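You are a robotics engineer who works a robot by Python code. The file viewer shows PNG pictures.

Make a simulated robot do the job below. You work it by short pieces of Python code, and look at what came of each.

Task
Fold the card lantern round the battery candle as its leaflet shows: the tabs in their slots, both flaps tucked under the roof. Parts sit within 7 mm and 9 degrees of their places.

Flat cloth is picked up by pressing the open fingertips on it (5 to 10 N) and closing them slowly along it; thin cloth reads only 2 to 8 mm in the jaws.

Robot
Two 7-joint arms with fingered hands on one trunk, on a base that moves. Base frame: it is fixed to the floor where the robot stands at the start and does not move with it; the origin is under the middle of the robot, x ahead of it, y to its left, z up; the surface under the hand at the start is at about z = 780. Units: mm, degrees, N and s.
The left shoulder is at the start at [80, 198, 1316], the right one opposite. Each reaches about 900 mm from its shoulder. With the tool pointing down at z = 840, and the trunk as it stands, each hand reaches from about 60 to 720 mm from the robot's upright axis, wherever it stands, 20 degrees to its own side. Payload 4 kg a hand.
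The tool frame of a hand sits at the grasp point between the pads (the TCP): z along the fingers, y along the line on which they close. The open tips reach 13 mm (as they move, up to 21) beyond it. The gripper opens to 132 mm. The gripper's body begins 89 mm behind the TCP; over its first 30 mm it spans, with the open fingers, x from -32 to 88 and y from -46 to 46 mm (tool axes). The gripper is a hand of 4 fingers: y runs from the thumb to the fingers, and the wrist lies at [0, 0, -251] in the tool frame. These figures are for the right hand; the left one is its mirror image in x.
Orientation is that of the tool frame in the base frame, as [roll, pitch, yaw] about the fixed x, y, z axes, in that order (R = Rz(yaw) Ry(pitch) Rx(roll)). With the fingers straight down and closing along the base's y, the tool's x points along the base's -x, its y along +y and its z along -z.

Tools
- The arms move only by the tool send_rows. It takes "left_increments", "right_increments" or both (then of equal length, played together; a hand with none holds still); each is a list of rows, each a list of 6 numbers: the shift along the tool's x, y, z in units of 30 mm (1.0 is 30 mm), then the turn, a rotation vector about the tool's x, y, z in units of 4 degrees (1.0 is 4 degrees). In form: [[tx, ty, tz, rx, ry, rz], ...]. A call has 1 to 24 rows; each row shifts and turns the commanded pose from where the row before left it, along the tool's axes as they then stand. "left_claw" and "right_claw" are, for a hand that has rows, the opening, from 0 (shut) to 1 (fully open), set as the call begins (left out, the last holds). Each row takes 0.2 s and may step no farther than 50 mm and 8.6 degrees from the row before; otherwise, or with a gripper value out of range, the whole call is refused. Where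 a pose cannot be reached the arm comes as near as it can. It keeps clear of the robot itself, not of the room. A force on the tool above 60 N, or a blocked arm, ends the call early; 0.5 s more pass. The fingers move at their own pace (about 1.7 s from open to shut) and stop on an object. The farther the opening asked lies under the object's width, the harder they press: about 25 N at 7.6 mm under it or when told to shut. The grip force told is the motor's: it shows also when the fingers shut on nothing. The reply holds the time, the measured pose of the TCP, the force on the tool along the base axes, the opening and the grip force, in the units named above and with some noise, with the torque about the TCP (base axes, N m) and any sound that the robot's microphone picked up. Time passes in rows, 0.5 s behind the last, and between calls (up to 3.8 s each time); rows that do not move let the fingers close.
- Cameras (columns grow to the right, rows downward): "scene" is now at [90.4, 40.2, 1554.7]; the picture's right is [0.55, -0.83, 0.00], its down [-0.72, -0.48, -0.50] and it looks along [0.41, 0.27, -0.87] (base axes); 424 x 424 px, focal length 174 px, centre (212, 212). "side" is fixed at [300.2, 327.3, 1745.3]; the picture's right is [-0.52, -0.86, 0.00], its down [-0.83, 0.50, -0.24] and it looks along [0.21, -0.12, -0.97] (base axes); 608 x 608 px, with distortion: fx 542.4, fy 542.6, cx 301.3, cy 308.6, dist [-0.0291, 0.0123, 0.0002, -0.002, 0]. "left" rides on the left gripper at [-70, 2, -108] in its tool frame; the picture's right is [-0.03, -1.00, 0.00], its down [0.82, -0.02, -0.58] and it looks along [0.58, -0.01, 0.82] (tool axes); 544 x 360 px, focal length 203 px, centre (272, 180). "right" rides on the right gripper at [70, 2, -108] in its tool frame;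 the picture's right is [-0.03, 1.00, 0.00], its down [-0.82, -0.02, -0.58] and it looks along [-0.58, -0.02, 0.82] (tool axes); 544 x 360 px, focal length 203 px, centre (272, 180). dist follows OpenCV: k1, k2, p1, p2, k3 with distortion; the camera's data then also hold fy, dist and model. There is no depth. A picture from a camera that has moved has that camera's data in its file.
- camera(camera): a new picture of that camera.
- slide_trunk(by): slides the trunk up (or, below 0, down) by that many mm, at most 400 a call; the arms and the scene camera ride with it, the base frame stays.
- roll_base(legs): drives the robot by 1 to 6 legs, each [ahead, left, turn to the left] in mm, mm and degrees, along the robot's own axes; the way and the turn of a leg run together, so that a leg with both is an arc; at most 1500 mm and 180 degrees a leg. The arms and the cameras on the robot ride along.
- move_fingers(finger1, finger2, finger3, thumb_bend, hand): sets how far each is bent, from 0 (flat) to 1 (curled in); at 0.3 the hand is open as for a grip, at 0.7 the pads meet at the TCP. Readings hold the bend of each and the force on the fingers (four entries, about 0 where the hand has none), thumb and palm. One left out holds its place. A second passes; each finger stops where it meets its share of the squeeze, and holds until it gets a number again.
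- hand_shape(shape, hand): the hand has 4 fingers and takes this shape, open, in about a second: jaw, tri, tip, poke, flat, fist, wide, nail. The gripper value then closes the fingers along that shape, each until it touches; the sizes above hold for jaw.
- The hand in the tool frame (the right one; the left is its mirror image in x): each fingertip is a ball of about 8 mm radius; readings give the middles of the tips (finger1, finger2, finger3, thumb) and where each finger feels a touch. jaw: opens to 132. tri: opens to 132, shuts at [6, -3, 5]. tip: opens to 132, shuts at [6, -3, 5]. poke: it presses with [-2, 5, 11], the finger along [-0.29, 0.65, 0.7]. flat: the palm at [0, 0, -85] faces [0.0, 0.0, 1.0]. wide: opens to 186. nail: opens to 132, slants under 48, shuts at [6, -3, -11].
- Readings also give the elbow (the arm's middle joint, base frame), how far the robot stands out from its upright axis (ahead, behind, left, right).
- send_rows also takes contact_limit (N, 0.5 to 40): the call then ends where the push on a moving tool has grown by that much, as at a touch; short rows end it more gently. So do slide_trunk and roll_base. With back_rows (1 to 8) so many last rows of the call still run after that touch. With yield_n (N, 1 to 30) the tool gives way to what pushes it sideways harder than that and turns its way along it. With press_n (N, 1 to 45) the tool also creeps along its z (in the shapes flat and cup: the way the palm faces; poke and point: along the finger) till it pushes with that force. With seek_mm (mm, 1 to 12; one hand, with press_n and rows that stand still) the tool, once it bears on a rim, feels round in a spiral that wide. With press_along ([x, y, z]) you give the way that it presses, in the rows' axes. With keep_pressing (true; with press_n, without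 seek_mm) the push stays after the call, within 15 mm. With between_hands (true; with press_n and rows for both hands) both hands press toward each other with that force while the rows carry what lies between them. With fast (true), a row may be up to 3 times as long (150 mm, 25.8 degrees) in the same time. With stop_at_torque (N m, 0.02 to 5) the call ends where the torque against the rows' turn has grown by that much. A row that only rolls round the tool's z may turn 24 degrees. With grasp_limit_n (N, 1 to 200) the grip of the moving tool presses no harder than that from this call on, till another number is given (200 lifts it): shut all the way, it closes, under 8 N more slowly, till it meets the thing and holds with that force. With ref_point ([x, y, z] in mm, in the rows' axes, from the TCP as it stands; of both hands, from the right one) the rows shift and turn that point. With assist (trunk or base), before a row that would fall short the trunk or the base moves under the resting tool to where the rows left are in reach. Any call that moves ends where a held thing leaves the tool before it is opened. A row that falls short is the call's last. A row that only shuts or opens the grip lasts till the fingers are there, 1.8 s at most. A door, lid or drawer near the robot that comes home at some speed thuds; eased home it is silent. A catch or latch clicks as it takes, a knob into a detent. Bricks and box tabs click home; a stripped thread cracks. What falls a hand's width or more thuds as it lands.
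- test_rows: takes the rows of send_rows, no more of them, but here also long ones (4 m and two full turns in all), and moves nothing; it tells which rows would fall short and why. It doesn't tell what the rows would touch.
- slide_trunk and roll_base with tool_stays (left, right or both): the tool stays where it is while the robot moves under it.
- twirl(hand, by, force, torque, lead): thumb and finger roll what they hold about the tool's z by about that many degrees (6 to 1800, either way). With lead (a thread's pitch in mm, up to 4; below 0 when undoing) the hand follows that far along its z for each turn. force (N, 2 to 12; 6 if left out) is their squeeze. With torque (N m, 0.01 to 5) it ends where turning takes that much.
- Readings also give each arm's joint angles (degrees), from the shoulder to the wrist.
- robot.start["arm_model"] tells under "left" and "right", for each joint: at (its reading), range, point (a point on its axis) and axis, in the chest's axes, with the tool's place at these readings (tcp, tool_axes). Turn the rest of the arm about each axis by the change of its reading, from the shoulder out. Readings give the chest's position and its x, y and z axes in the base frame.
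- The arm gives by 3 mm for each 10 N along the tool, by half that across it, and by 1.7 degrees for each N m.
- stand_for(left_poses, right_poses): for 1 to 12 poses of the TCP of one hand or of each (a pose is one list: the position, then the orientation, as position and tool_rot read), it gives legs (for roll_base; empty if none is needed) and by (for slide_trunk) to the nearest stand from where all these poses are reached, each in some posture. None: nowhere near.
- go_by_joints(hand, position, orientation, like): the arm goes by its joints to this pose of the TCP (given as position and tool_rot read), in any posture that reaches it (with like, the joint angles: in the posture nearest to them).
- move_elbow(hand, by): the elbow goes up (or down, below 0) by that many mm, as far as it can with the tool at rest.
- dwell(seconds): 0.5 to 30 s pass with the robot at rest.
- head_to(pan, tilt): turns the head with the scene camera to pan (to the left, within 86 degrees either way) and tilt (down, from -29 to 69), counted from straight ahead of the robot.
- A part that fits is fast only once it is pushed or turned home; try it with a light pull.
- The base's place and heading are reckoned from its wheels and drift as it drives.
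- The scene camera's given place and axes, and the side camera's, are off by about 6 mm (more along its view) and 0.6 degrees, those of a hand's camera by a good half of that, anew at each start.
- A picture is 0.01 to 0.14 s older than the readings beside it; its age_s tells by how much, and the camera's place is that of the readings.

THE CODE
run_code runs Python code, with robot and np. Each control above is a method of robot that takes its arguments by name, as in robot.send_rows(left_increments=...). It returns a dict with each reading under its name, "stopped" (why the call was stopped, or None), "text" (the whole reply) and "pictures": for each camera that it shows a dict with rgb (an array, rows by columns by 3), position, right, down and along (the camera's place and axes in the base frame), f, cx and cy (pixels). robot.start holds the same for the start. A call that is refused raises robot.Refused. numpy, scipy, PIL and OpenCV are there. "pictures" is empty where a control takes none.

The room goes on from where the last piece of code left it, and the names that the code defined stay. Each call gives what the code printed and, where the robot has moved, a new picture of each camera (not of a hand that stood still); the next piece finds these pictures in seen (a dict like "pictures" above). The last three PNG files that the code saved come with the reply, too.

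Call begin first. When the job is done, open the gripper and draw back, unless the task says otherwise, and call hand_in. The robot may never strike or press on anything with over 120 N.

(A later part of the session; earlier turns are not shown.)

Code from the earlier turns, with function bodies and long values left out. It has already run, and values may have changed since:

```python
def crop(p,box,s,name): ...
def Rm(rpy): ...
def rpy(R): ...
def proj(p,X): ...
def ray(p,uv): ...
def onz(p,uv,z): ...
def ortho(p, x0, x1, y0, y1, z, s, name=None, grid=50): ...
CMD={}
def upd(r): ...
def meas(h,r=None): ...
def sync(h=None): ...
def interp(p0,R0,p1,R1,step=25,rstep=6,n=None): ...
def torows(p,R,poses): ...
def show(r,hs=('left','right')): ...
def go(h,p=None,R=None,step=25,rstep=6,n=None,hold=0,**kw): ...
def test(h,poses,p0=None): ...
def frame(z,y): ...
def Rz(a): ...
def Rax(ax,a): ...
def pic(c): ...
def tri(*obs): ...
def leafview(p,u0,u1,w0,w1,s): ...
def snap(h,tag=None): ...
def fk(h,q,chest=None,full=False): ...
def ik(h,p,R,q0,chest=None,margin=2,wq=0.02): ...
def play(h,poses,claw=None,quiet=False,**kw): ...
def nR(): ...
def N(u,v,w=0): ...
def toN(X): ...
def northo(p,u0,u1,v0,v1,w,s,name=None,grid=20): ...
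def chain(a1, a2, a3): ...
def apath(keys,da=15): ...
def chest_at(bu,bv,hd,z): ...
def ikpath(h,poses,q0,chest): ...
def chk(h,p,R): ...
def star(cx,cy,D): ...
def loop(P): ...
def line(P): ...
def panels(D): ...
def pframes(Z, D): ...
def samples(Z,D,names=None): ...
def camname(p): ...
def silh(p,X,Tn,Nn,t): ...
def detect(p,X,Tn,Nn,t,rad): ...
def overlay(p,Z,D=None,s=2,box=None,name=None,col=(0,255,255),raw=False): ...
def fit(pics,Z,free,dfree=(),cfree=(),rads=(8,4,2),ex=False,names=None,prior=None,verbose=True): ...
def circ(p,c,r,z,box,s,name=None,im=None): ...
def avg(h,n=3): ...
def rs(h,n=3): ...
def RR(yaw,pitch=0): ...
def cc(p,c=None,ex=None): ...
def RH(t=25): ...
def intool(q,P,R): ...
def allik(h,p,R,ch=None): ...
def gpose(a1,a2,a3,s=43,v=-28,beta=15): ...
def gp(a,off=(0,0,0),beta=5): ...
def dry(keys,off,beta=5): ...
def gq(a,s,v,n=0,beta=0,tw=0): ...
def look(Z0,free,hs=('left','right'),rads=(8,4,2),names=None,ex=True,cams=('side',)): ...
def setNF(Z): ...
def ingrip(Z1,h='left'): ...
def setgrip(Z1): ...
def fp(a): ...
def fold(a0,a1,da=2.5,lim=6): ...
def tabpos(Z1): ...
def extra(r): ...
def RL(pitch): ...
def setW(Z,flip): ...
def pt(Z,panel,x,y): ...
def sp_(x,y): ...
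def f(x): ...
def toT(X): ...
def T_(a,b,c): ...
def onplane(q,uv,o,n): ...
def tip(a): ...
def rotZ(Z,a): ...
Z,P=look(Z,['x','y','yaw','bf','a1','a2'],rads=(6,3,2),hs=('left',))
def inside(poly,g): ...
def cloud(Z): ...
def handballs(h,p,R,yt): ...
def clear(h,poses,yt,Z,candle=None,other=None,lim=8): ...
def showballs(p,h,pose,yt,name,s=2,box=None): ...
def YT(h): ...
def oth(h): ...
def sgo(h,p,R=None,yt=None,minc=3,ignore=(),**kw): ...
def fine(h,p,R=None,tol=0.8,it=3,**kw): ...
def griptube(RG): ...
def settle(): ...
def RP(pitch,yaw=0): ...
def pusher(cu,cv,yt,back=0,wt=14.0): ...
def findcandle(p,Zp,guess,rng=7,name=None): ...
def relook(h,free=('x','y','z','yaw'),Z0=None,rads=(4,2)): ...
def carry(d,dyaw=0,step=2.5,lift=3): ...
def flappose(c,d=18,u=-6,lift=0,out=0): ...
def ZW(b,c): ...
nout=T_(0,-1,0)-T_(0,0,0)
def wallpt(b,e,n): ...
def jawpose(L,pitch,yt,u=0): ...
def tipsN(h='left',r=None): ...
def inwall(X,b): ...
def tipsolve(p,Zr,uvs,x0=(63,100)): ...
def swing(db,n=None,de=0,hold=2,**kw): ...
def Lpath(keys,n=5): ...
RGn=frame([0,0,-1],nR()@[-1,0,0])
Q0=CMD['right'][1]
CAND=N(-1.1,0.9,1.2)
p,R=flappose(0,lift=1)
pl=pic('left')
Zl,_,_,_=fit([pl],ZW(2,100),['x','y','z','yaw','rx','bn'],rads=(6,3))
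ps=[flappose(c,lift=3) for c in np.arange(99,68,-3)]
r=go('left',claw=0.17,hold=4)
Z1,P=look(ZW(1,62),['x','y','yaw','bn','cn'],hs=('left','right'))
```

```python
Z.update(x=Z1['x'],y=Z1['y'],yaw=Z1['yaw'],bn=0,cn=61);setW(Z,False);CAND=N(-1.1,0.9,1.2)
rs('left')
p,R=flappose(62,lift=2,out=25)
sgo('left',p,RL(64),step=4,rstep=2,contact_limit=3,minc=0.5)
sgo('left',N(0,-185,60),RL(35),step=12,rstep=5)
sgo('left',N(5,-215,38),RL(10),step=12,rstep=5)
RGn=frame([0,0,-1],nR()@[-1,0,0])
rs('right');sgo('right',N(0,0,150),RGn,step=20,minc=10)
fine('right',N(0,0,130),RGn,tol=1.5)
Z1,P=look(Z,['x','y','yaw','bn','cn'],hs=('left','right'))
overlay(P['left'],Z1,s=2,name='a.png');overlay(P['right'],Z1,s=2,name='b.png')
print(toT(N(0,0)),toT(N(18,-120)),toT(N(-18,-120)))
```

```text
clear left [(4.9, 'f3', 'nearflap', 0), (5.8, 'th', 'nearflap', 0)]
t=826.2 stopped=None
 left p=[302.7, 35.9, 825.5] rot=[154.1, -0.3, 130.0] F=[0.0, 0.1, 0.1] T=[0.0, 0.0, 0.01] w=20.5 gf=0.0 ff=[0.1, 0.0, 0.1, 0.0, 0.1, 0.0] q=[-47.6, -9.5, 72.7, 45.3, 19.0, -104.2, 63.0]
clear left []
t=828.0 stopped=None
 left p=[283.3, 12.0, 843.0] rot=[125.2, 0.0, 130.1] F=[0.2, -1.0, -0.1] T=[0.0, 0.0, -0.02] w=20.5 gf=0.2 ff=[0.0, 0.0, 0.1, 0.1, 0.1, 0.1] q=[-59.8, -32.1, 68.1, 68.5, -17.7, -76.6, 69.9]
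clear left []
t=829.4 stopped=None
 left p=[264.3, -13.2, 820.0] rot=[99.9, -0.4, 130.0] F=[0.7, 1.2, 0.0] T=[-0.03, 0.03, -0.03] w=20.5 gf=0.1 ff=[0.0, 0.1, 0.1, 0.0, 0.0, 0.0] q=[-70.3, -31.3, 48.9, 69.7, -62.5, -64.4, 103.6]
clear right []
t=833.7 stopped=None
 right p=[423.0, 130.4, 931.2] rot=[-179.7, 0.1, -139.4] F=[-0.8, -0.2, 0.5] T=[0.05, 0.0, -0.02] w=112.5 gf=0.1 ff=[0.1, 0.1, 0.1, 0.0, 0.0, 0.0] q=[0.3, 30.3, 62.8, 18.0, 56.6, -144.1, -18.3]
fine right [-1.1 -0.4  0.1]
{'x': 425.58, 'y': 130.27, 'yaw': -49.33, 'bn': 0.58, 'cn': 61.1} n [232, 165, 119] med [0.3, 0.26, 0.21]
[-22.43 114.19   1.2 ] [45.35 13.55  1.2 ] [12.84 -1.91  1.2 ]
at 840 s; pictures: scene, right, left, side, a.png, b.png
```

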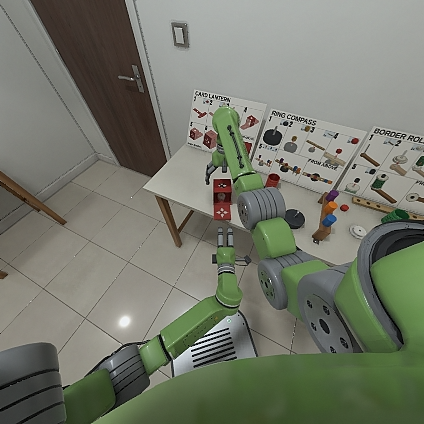

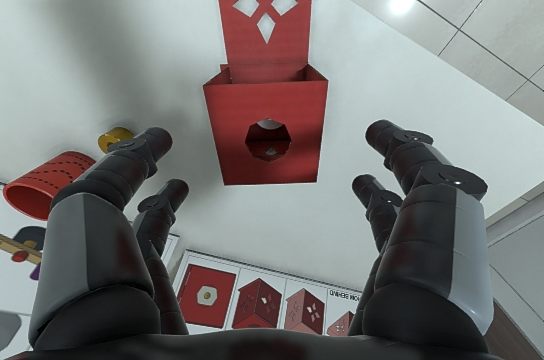

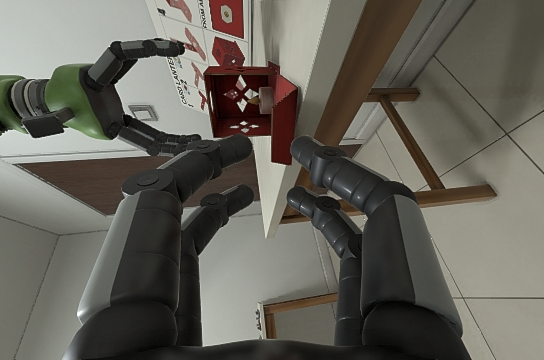

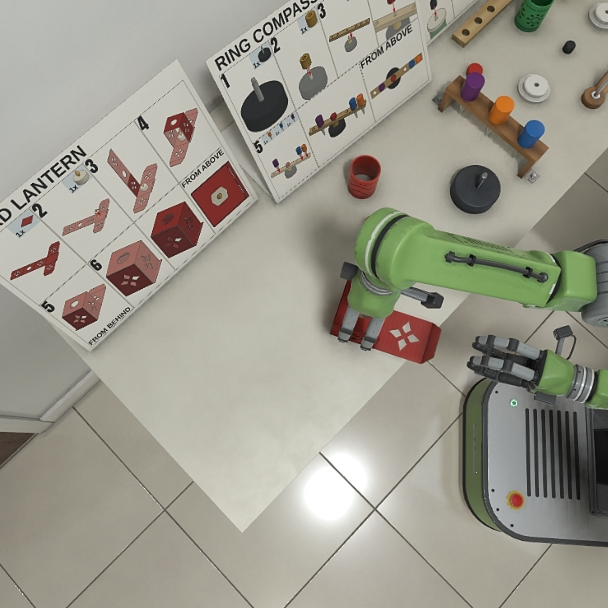

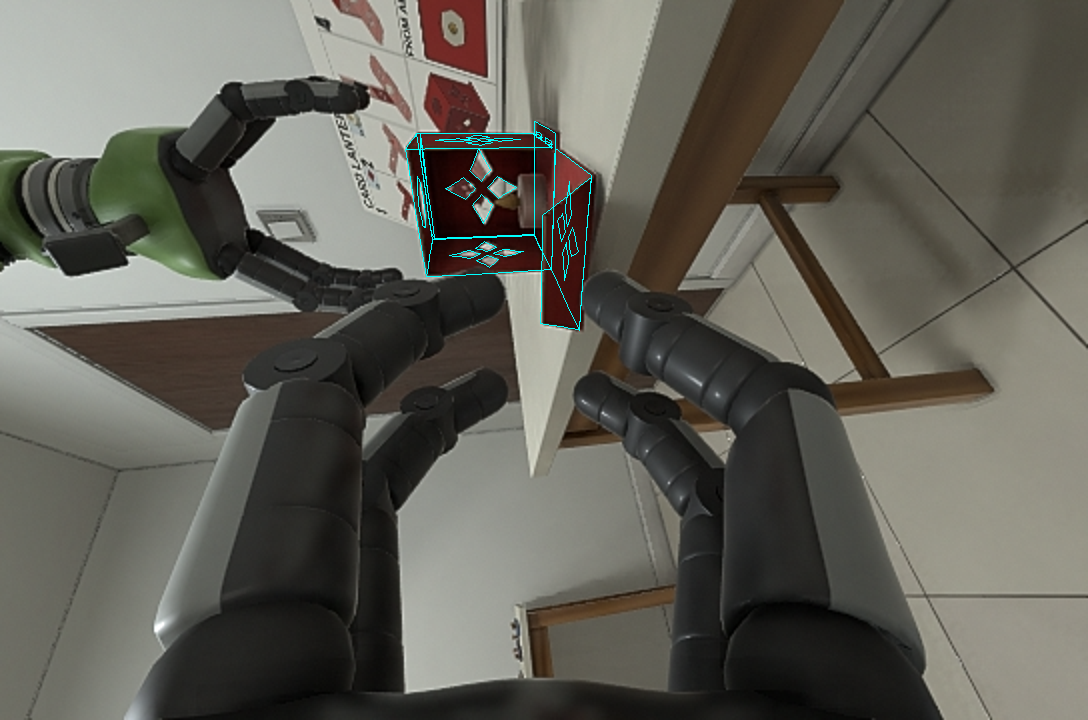

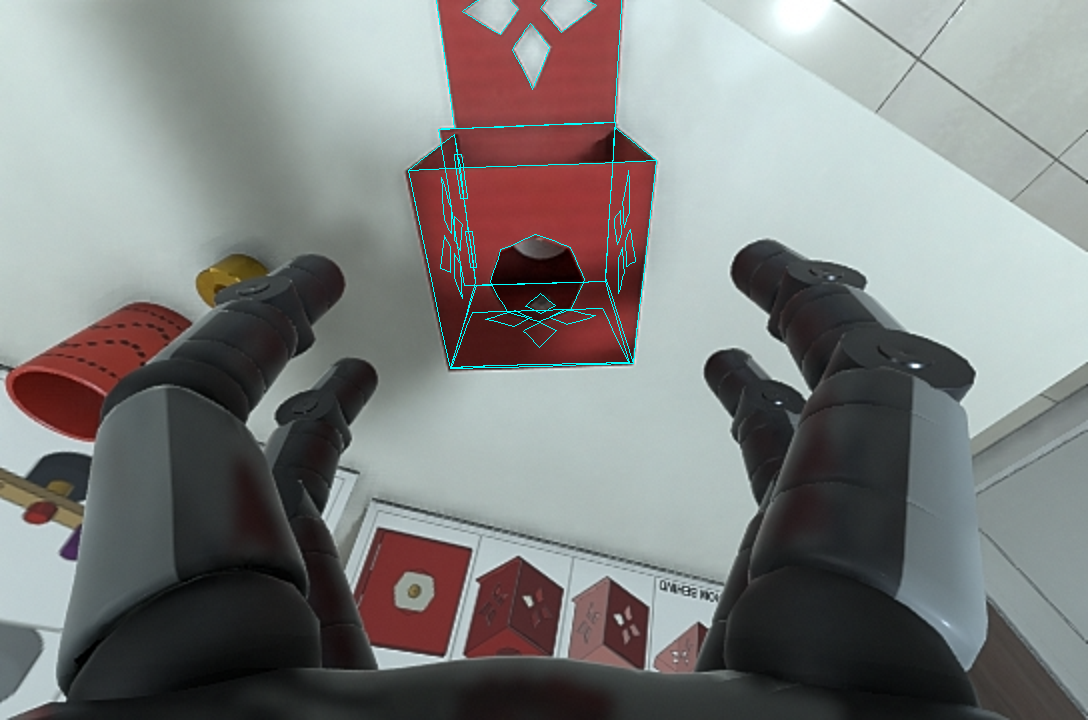

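```python
Z.update(x=Z1['x'],y=Z1['y'],yaw=Z1['yaw']);setW(Z,False);CAND=N(-1.1,0.9,1.2)
RGn=frame([0,0,-1],nR()@[-1,0,0])
griptube(RGn)
carry(23*nout,-4)
setW(Z,False);CAND=N(-1.1,0.9,1.2)
Z1,P=look(Z,['x','y','z','yaw','rx','ry','bn','cn'],hs=('left','right'))
overlay(P['left'],Z1,s=2,name='a.png');overlay(P['right'],Z1,s=2,name='b.png');print(Z)
Zl,_,_,_=fit([P['left']],Z1,['x','y','z','yaw'],rads=(4,2))
Zr,_,_,_=fit([P['right']],Z1,['x','y','z','yaw'],rads=(4,2))
```

```text
clear right []
t=842.4 stopped=None
 right p=[425.0, 129.2, 863.9] rot=[-179.5, 0.0, -139.5] F=[0.7, 0.1, -0.2] T=[0.0, 0.01, -0.02] w=112.5 gf=0.0 ff=[0.1, 0.0, 0.0, 0.0, 0.0, 0.0] q=[0.6, 26.1, 54.1, 25.4, 49.0, -133.6, -26.2]
fine right [-0.6  0.8  0.5]
t=849.4 stopped=None
 right p=[425.8, 131.3, 865.3] rot=[179.9, 0.1, -139.1] F=[0.2, 1.3, -0.4] T=[0.02, -0.03, 0.03] w=78.1 gf=5.6 ff=[4.3, 4.2, 5.9, 0.0, 2.7, 0.0] q=[0.9, 26.4, 54.0, 25.3, 49.5, -133.6, -26.9]
[[18.4, 45.7, 4.6], [-18.1, 46.6, 5.0], [-18.1, -47.4, 4.8], [17.1, -48.5, 5.3]]
t=854.0 stopped=None
 right p=[403.4, 125.7, 868.6] rot=[179.9, -0.2, -143.1] F=[0.3, -1.1, -0.2] T=[0.04, -0.01, 0.03] w=78.1 gf=5.9 ff=[4.3, 4.2, 5.9, 0.0, 2.6, 0.1] q=[-0.8, 20.4, 61.2, 25.2, 51.1, -135.7, -19.6]
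settled [404.4, 125.7, 865.4] [0.36, 0.24, 1.55]
{'x': 403.75, 'y': 123.22, 'z': 782.01, 'yaw': -51.5, 'rx': -0.25, 'ry': 0.84, 'bn': -0.01, 'cn': 61.99} n [195, 166, 134] med [0.21, 0.26, 0.18]
{'x': np.float64(403.36722312480356), 'y': np.float64(124.3165151454483), 'z': 781.9, 'yaw': np.float64(-53.331680081919565), 'a1': np.float64(89.48513364975746), 'a2': np.float64(90.09850639894533), 'a3': 90, 'bf': 91, 'cf': 90, 'bn': 0, 'cn': 61, 'rx': 0, 'ry': 0}
{'x': 403.58, 'y': 122.67, 'z': 780.75, 'yaw': -51.43} n [165] med [0.26]
{'x': 403.83, 'y': 123.54, 'z': 782.92, 'yaw': -51.56} n [134] med [0.15]
at 862 s; pictures: scene, right, side, a.png, b.png
```

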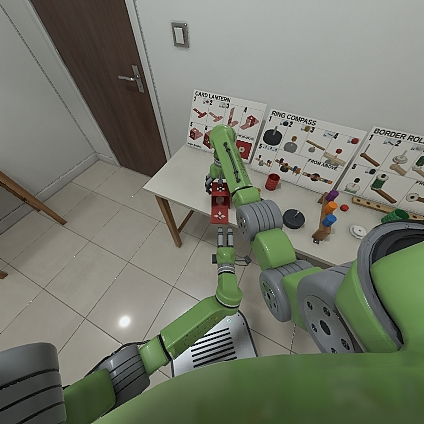

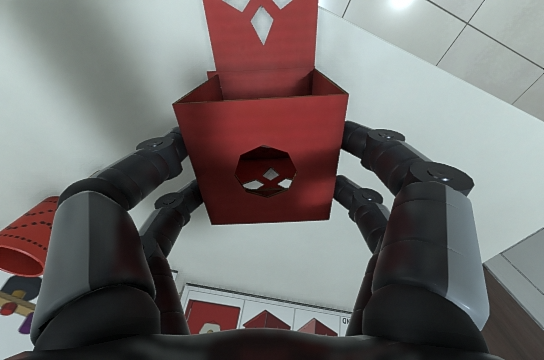

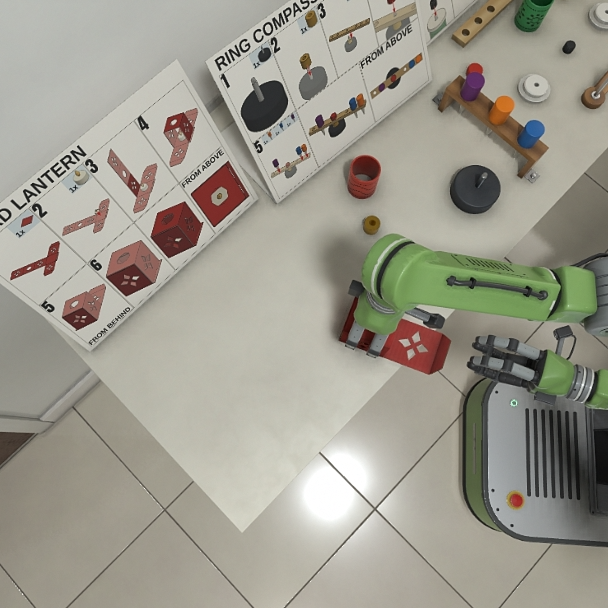

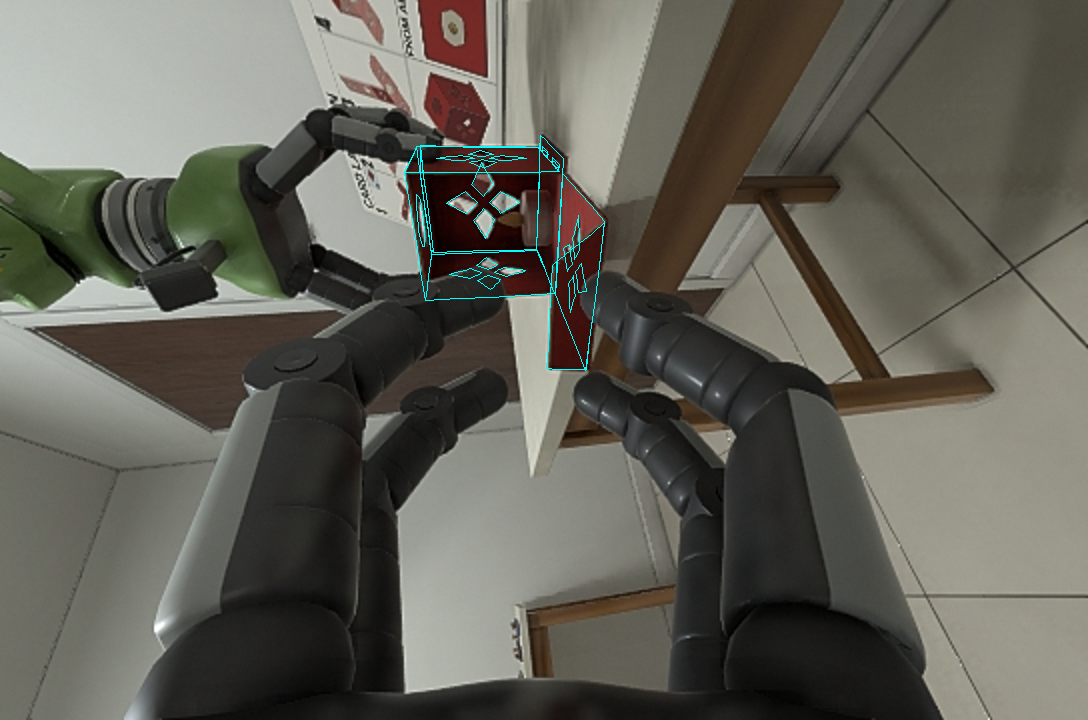

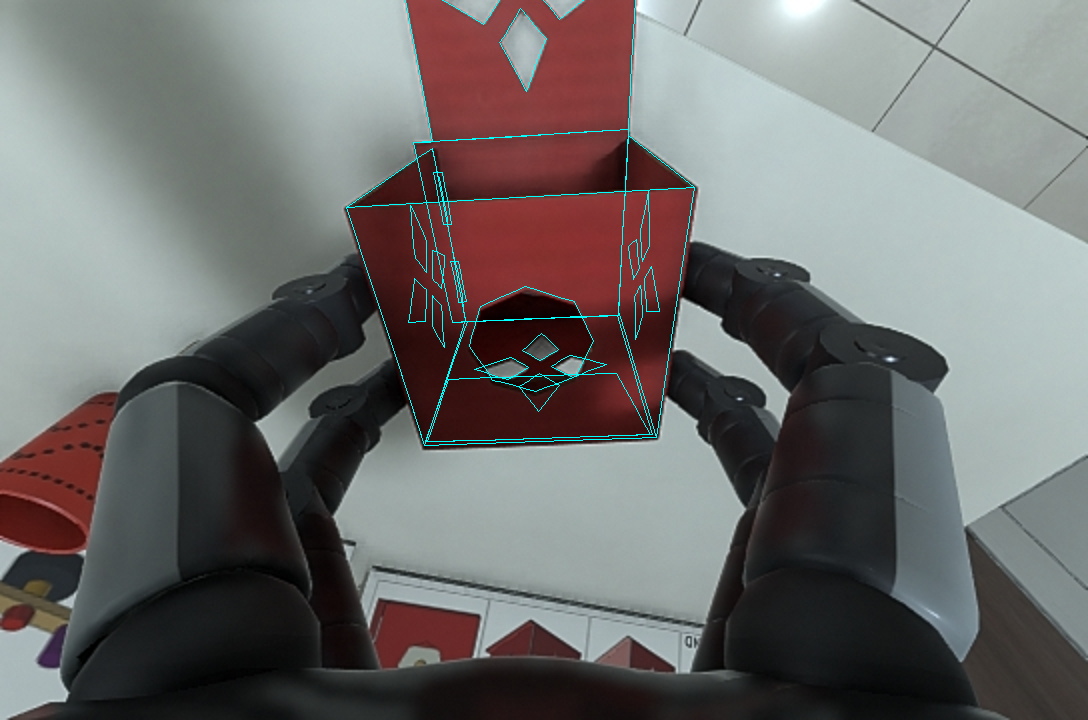

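```python
Z.update(x=Z1['x'],y=Z1['y'],yaw=Z1['yaw'],z=782.0);setW(Z,False);CAND=N(-1.1,0.9,1.2)
rs('left');sgo('left',N(-40,-185,90),RL(25),step=15,minc=8)
pl,Zl=relook('left');cd=findcandle(pl,Zl,(0,0),name='b.png');overlay(pl,Zl,s=4,box=(180,0,420,180),name='a.png')
```

```text
clear left []
t=864.7 stopped=None
 left p=[234.9, 41.2, 873.3] rot=[114.8, 0.2, 128.6] F=[0.9, 0.0, -0.9] T=[-0.03, 0.0, 0.01] w=20.5 gf=0.1 ff=[0.0, 0.0, 0.0, 0.1, 0.0, 0.1] q=[-56.8, -49.3, 70.2, 79.4, -30.7, -61.2, 69.4]
{'x': 401.68, 'y': 121.23, 'z': 781.06, 'yaw': -51.9} n [217] med [0.28]
candle in floor frame [-1.1  1.6]
at 865 s; pictures: scene, left, side, b.png, a.png
```

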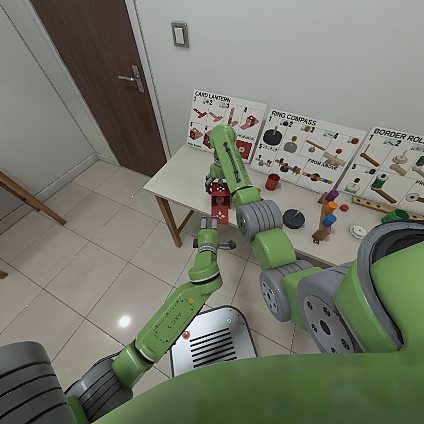

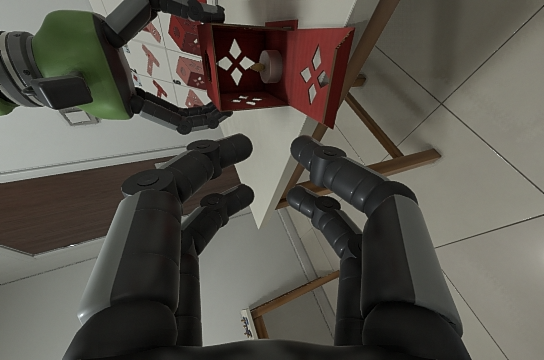

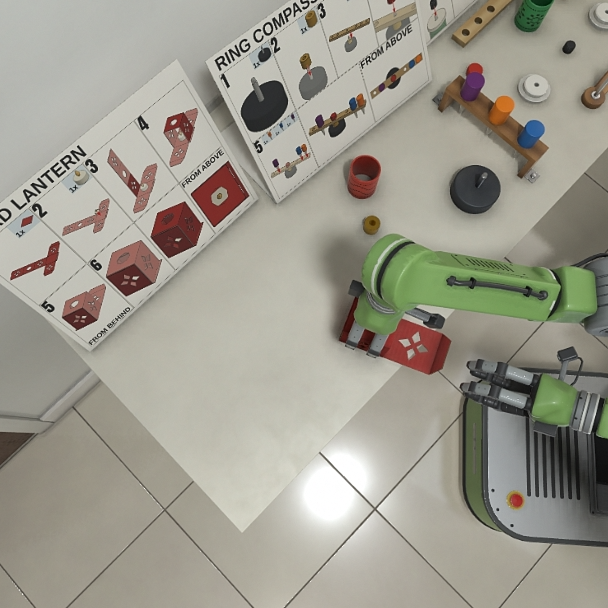

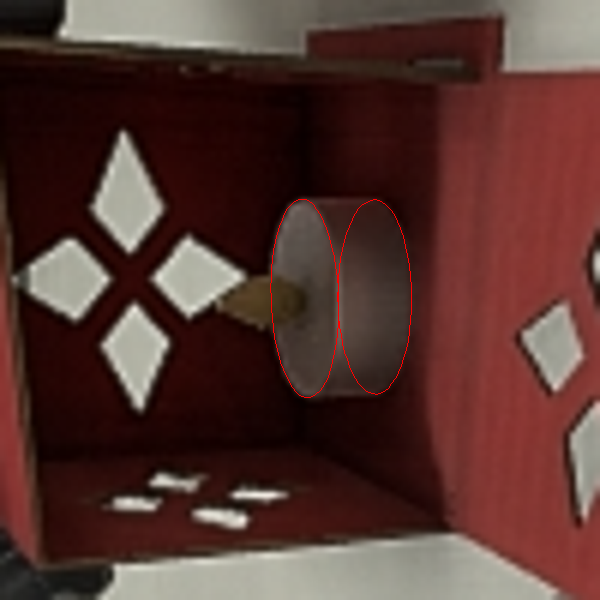

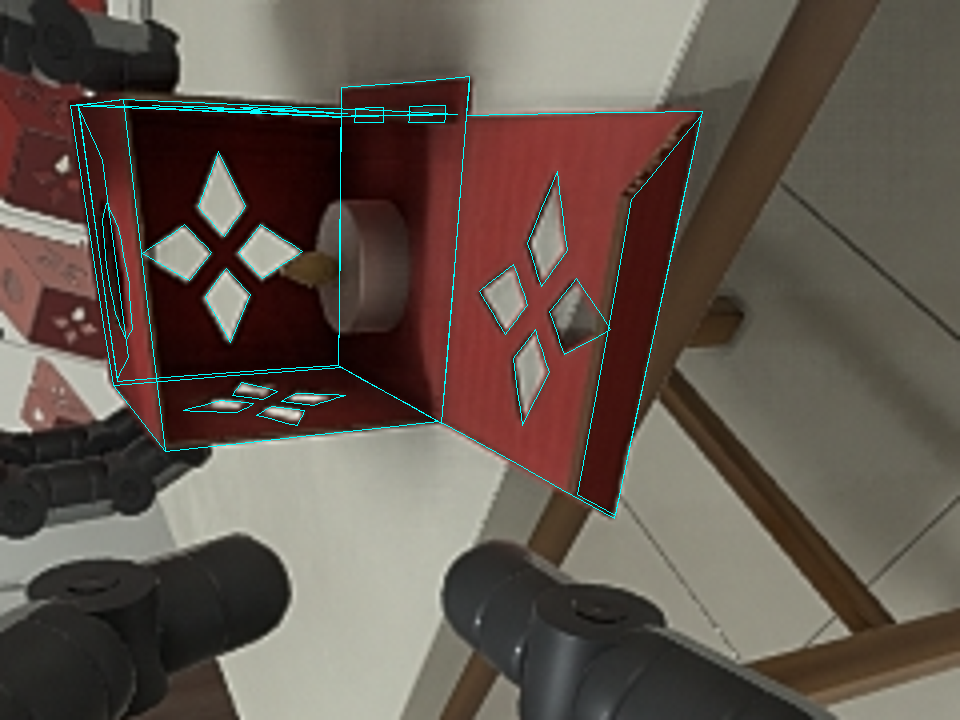

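```python
sgo('left',N(0,-205,45),RL(5),yt=30,claw=0.333,step=15)
sgo('left',*jawpose((-185,-17),0,30),yt=30,step=12,hold=2)
sgo('left',*jawpose((-123,-16),0,30),step=6,contact_limit=3)
fine('left',*jawpose((-123,-14),0,30))
print(tipsN().round(1))
ps=[jawpose(wallpt(b,80-b/7.5,-10),b/6,30) for b in np.arange(0,61,3)]
r=play('left',ps+[ps[-1]]*2,contact_limit=5);print(extra(r));show(r,('right',))
Z1,P=look(ZW(60,61),['x','y','z','yaw','rx','ry','bn','cn'],hs=('left','right'),cams=())
overlay(P['left'],Z1,s=2,name='a.png');overlay(P['right'],Z1,s=2,name='b.png');print(inwall(tipsN(),Z1['bn']).round(1))
```

```text
clear left []
clear left []
t=866.2 stopped=None
 left p=[243.9, -3.0, 827.9] rot=[95.1, 0.0, 129.0] F=[0.1, 0.7, -0.1] T=[0.03, -0.01, 0.0] w=43.1 gf=0.0 ff=[0.1, 0.1, 0.0, 0.0, 0.0, 0.1] q=[-69.4, -34.2, 45.7, 72.6, -71.6, -61.5, 110.2]
clear left []
t=867.3 stopped=None
 left p=[257.1, 4.0, 796.3] rot=[90.2, 0.2, 129.0] F=[-0.9, 0.2, 0.2] T=[-0.02, 0.0, 0.01] w=43.1 gf=0.0 ff=[0.1, 0.0, 0.0, 0.0, 0.1, 0.1] q=[-67.3, -25.1, 36.0, 65.3, -84.6, -60.8, 124.0]
clear left [(4.2, 'th', 'table', 7), (5.5, 'f3', 'near', 7), (5.5, 'th', 'near', 7), (5.6, 'f3', 'nearflap', 6), (5.6, 'th', 'nearflap', 6)]
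t=870.1 stopped=None
 left p=[305.5, 43.9, 796.1] rot=[90.2, 0.3, 129.0] F=[-0.2, 0.0, -0.3] T=[-0.03, -0.02, -0.01] w=43.1 gf=0.1 ff=[0.0, 0.0, 0.1, 0.0, 0.1, 0.0] q=[-58.7, -16.0, 33.2, 59.5, -90.7, -51.0, 123.1]
fine left [-0.2 -1.8  0.5]
[[  17.9 -125.2   46.4]
 [ -18.1 -125.3   46. ]
 [ -18.2 -124.2  -12.5]
 [  18.2 -125.6  -13.7]]
t=881.5 stopped=None
 left p=[336.6, 69.6, 868.0] rot=[100.0, 0.2, 128.4] F=[0.3, 0.0, -0.3] T=[0.01, 0.04, 0.0] w=43.6 gf=0.1 ff=[0.0, 0.0, 0.3, 0.0, 0.4, 0.0] q=[-53.7, -23.0, 54.4, 60.4, -60.0, -44.2, 85.8]
["left joints allow a turn about the tool's z of: [280.0, -90.0]", 'stops so far: 1']
t=881.5 stopped=None
 right p=[404.4, 125.7, 865.2] rot=[179.8, -0.2, -143.1] F=[-0.1, 0.5, 2.3] T=[0.0, -0.02, -0.02] w=78.0 gf=5.7 ff=[5.1, 4.1, 6.0, 0.1, 2.8, 0.0] q=[-0.8, 20.2, 60.0, 25.9, 50.1, -134.4, -20.6]
{'x': 403.41, 'y': 122.75, 'z': 781.1, 'yaw': -51.8, 'rx': -0.21, 'ry': 0.35, 'bn': 59.32, 'cn': 66.01} n [117, 156] med [0.41, 0.24]
[[115.8  29.9]
 [115.2  29.4]
 [ 70.2  -8. ]
 [ 70.5  -9.7]]
at 882 s; pictures: scene, left, side, a.png, b.png
```

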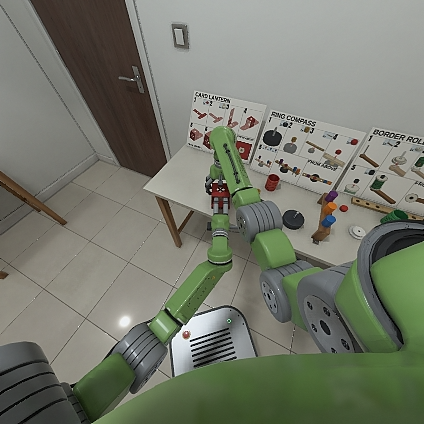

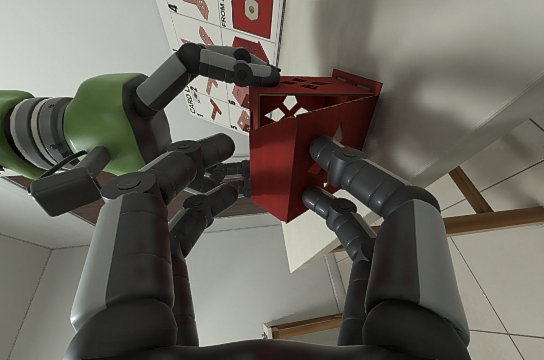

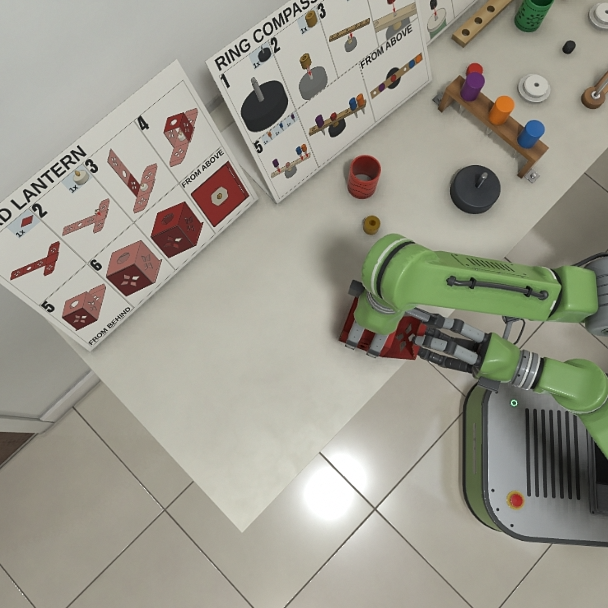

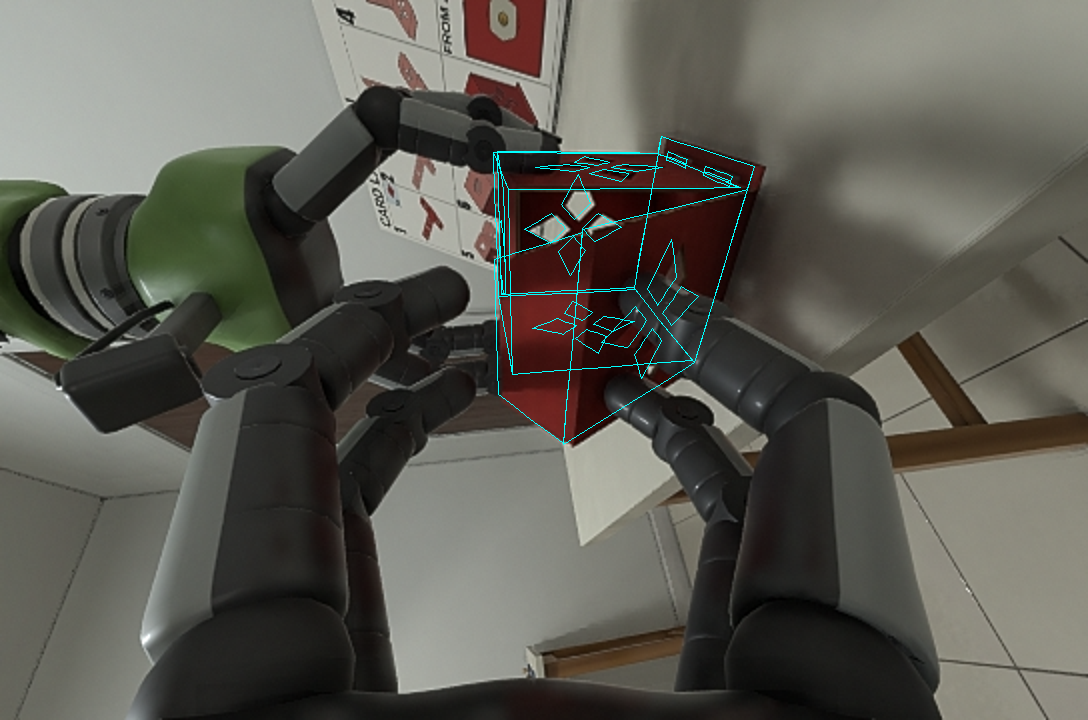

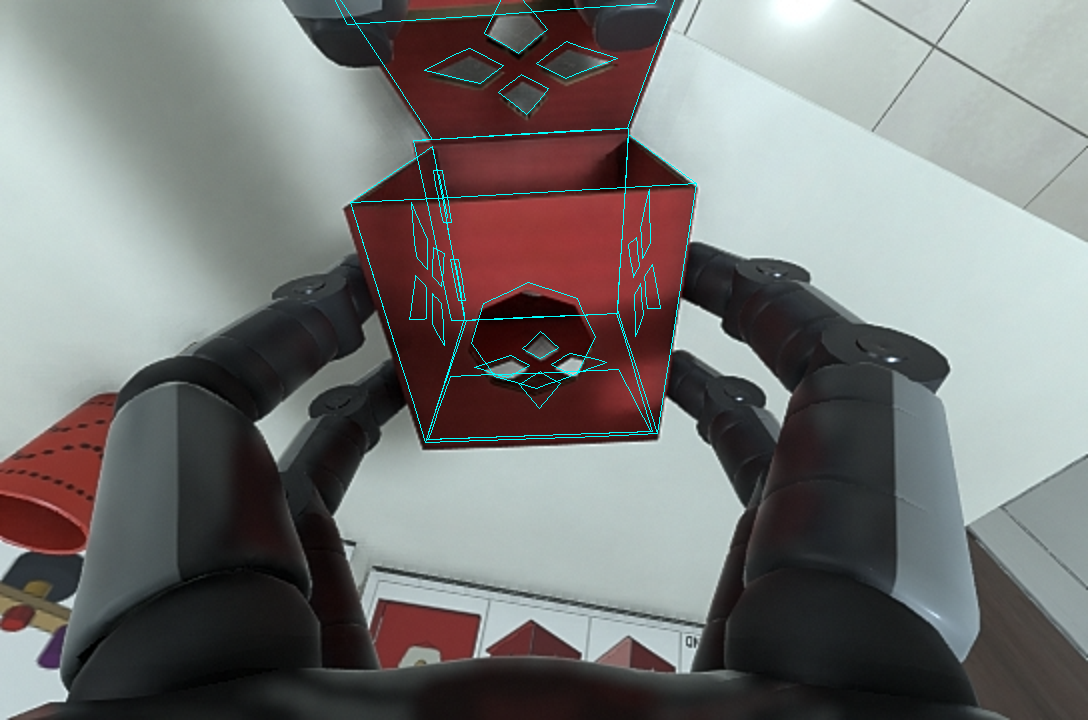

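```python
r=go('left',claw=(19.6-8)/66,hold=5);print(inwall(tipsN(),64).round(1),YT('left'))
ps=[jawpose(wallpt(64,e,-9),10.4,17.6) for e in np.arange(79,63.9,-1.25)]
r=play('left',ps+[ps[-1]]*2,contact_limit=7);print(extra(r))
P={h:dict(pic(h),hand=h) for h in ('left','right')}
Zr2,_,_,_=fit([P['right']],dict(Zr,bn=63.5,cn=95),['bn','cn'],rads=(5,3,2))
overlay(P['right'],Zr2,s=4,box=(150,0,390,160),name='b.png');crop(P['left'],(190,50,400,240),4,'a.png');crop(P['right'],(150,0,390,160),4,'c.png')
print(inwall(tipsN(),63.5).round(1),tipsN().round(1))
```

```text
t=883.2 stopped=None
 left p=[336.6, 69.6, 868.2] rot=[99.9, 0.2, 128.4] F=[-0.4, -0.2, 0.4] T=[-0.03, 0.01, -0.02] w=23.4 gf=0.1 ff=[0.1, 0.1, 0.0, 0.1, 0.2, 0.0] q=[-53.7, -23.0, 54.4, 60.4, -60.0, -44.2, 85.9]
[[109.5  14.5]
 [110.   15.6]
 [ 75.1  -9.1]
 [ 78.4  -7.2]] 20.175
t=886.7 stopped=None
 left p=[339.6, 73.8, 852.2] rot=[100.4, 0.3, 128.4] F=[0.1, -1.3, 2.1] T=[0.04, -0.02, -0.01] w=23.1 gf=0.0 ff=[1.0, 0.8, 0.0, 0.0, 0.0, 0.1] q=[-53.1, -20.5, 51.6, 58.7, -61.8, -42.9, 87.7]
["left joints allow a turn about the tool's z of: [290.0, -90.0]", 'stops so far: 1']
{'bn': 64.99, 'cn': 115.02} n [132] med [0.26]
[[ 92.4  12.5]
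 [ 93.2  13.9]
 [ 60.7 -10.9]
 [ 62.   -9.4]] [[ 17.2 -72.9  88.2]
 [-19.7 -72.   89.6]
 [-19.  -79.6  49.4]
 [ 17.3 -78.9  51.3]]
at 887 s; pictures: scene, left, side, b.png, a.png, c.png
```

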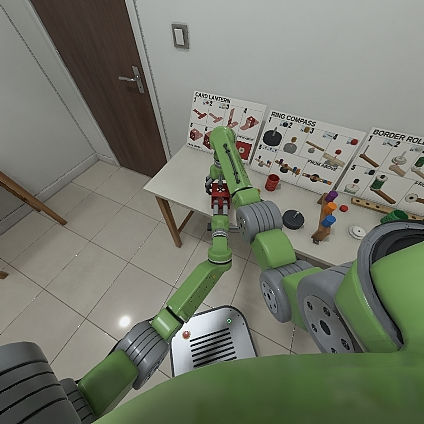

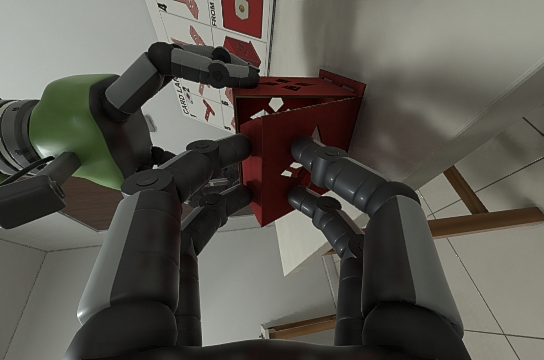

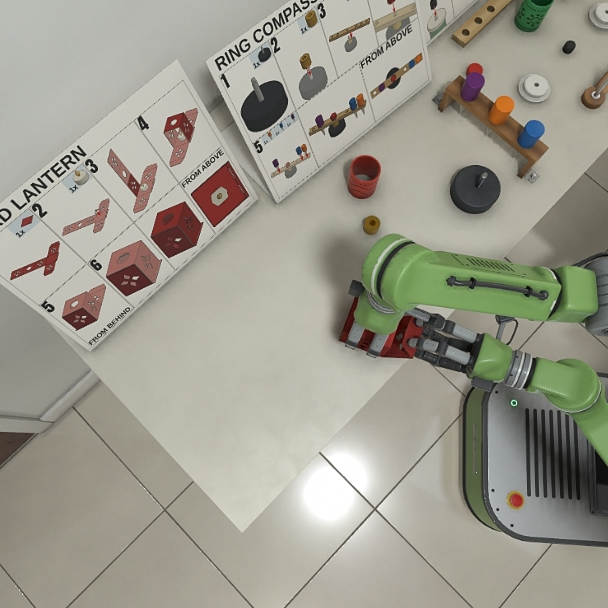

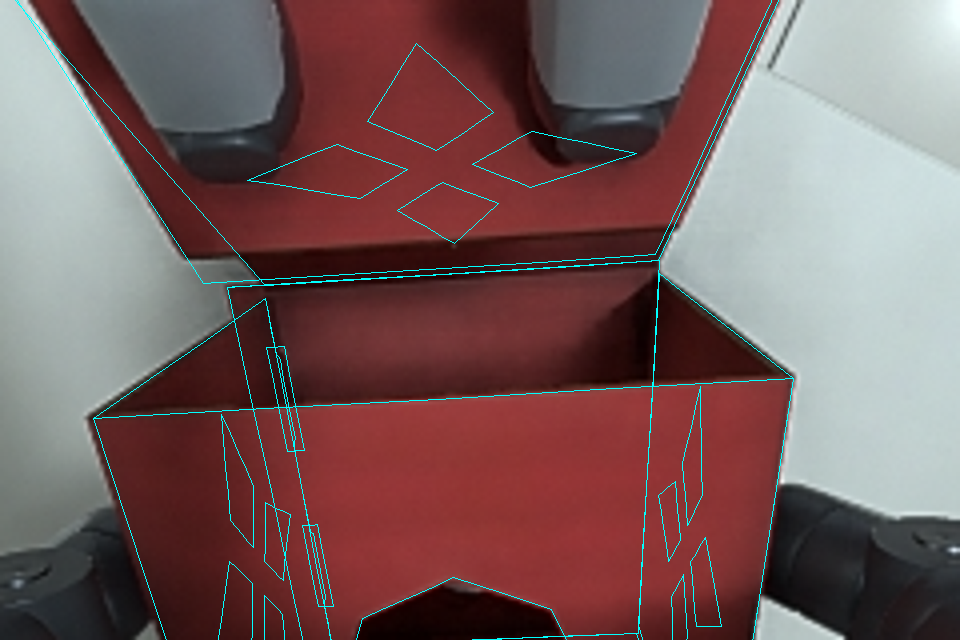

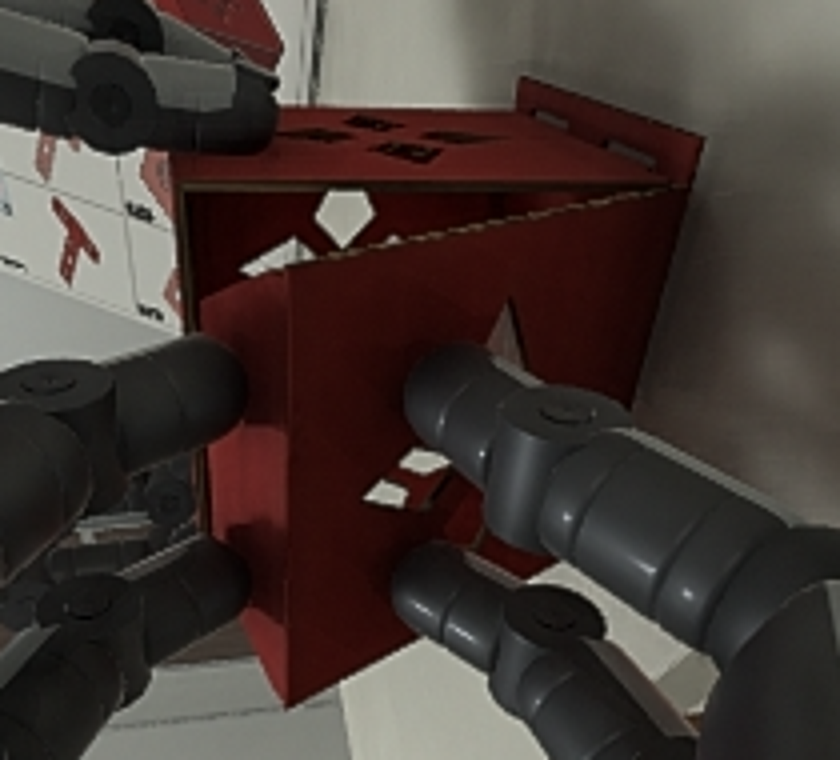

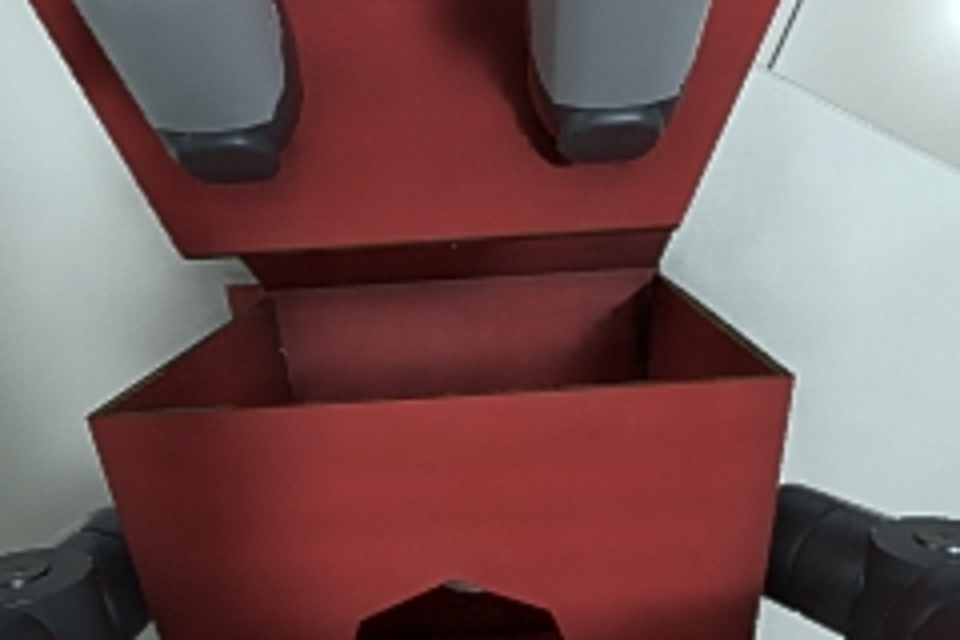

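```python
tipsolve(P['right'],Zr,[(196.5,64.5),(319.5,56.25)])
r=swing(7,de=-1.0,contact_limit=7)
P={h:dict(pic(h),hand=h) for h in ('left','right')}
crop(P['left'],(190,50,400,240),4,'a.png');crop(P['right'],(150,0,390,160),4,'c.png')
print(inwall(tipsN(),70).round(1),tipsN().round(1))
```

```text
b,c [ 63.3 104.4] [-1.5 -0.2 -2.9  0.3]
t=889.7 stopped=None
 left p=[347.5, 80.1, 857.0] rot=[107.4, 0.0, 128.3] F=[-0.7, -0.5, 1.5] T=[-0.01, 0.0, 0.02] w=23.2 gf=0.1 ff=[0.5, 0.9, 0.8, 0.0, 0.0, 0.1] q=[-51.7, -21.4, 59.7, 54.6, -46.2, -45.9, 74.6]
["left joints allow a turn about the tool's z of: [270.0, -100.0]", 'stops so far: 1']
[[92.3 15.6]
 [93.3 16.2]
 [61.  -8.8]
 [62.2 -7.5]] [[ 15.4 -59.8  92.1]
 [-19.6 -59.5  93.3]
 [-19.2 -72.   54.3]
 [ 17.2 -71.2  55.9]]
at 890 s; pictures: scene, left, side, a.png, c.png
```

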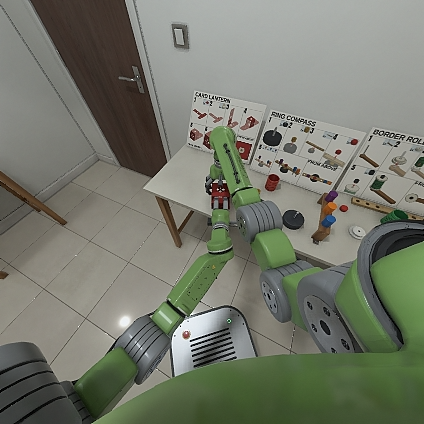

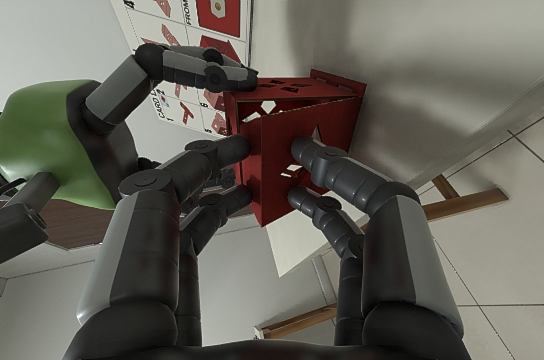

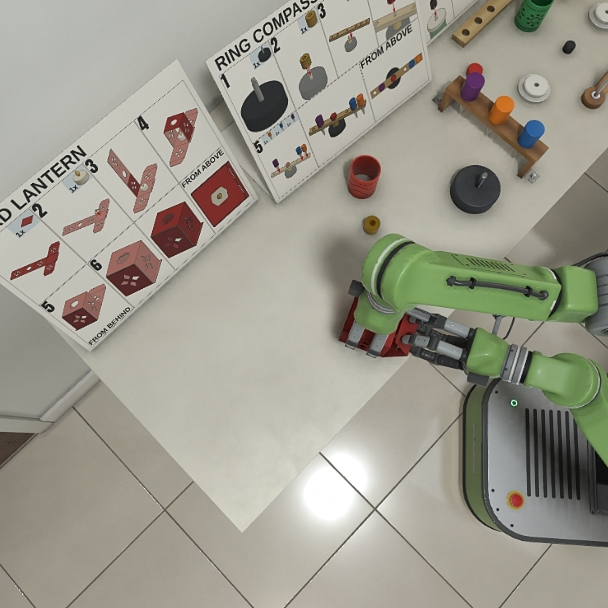

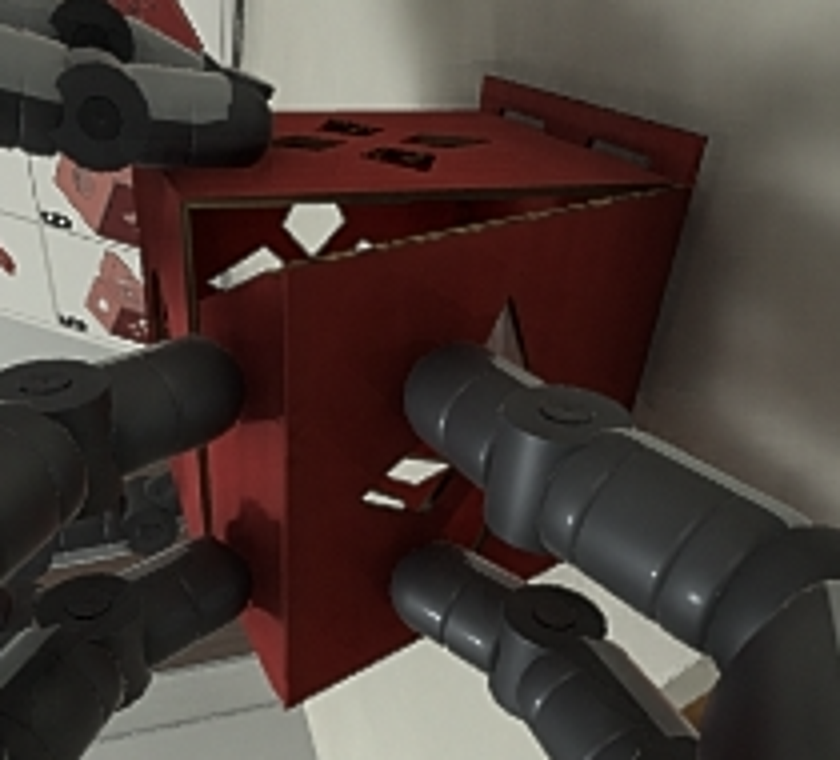

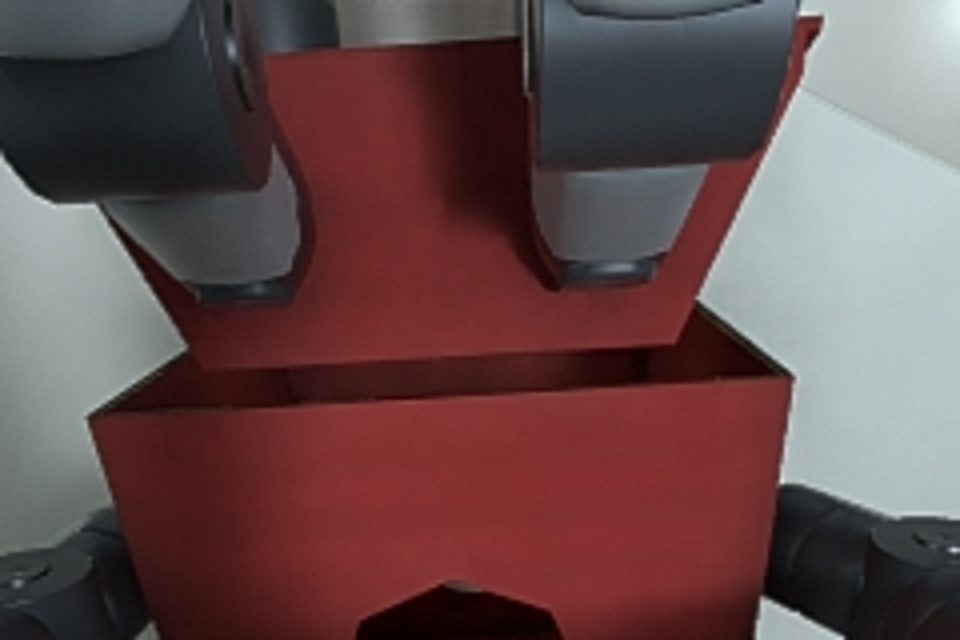

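```python
r=swing(0.01,n=3,de=-2.5,contact_limit=7)
P={h:dict(pic(h),hand=h) for h in ('left','right')}
crop(P['left'],(190,50,400,240),4,'a.png');crop(P['right'],(150,0,390,160),4,'c.png')
print(inwall(tipsN(),70).round(1),tipsN().round(1))
```

```text
t=890.9 stopped=None
 left p=[349.7, 79.3, 855.6] rot=[107.4, 0.1, 128.3] F=[-1.2, -0.8, 1.4] T=[0.0, 0.02, 0.02] w=23.3 gf=0.0 ff=[0.9, 0.9, 1.3, 0.1, 0.1, 0.0] q=[-51.7, -21.1, 59.4, 54.5, -46.6, -45.7, 74.9]
["left joints allow a turn about the tool's z of: [270.0, -100.0]", 'stops so far: 1']
[[90.6 16.6]
 [91.6 16.9]
 [59.3 -7.6]
 [60.5 -6.8]] [[ 18.9 -58.2  90.8]
 [-17.7 -58.3  91.8]
 [-17.3 -70.3  53.2]
 [ 19.3 -69.9  54.5]]
at 891 s; pictures: scene, side, a.png, c.png
```

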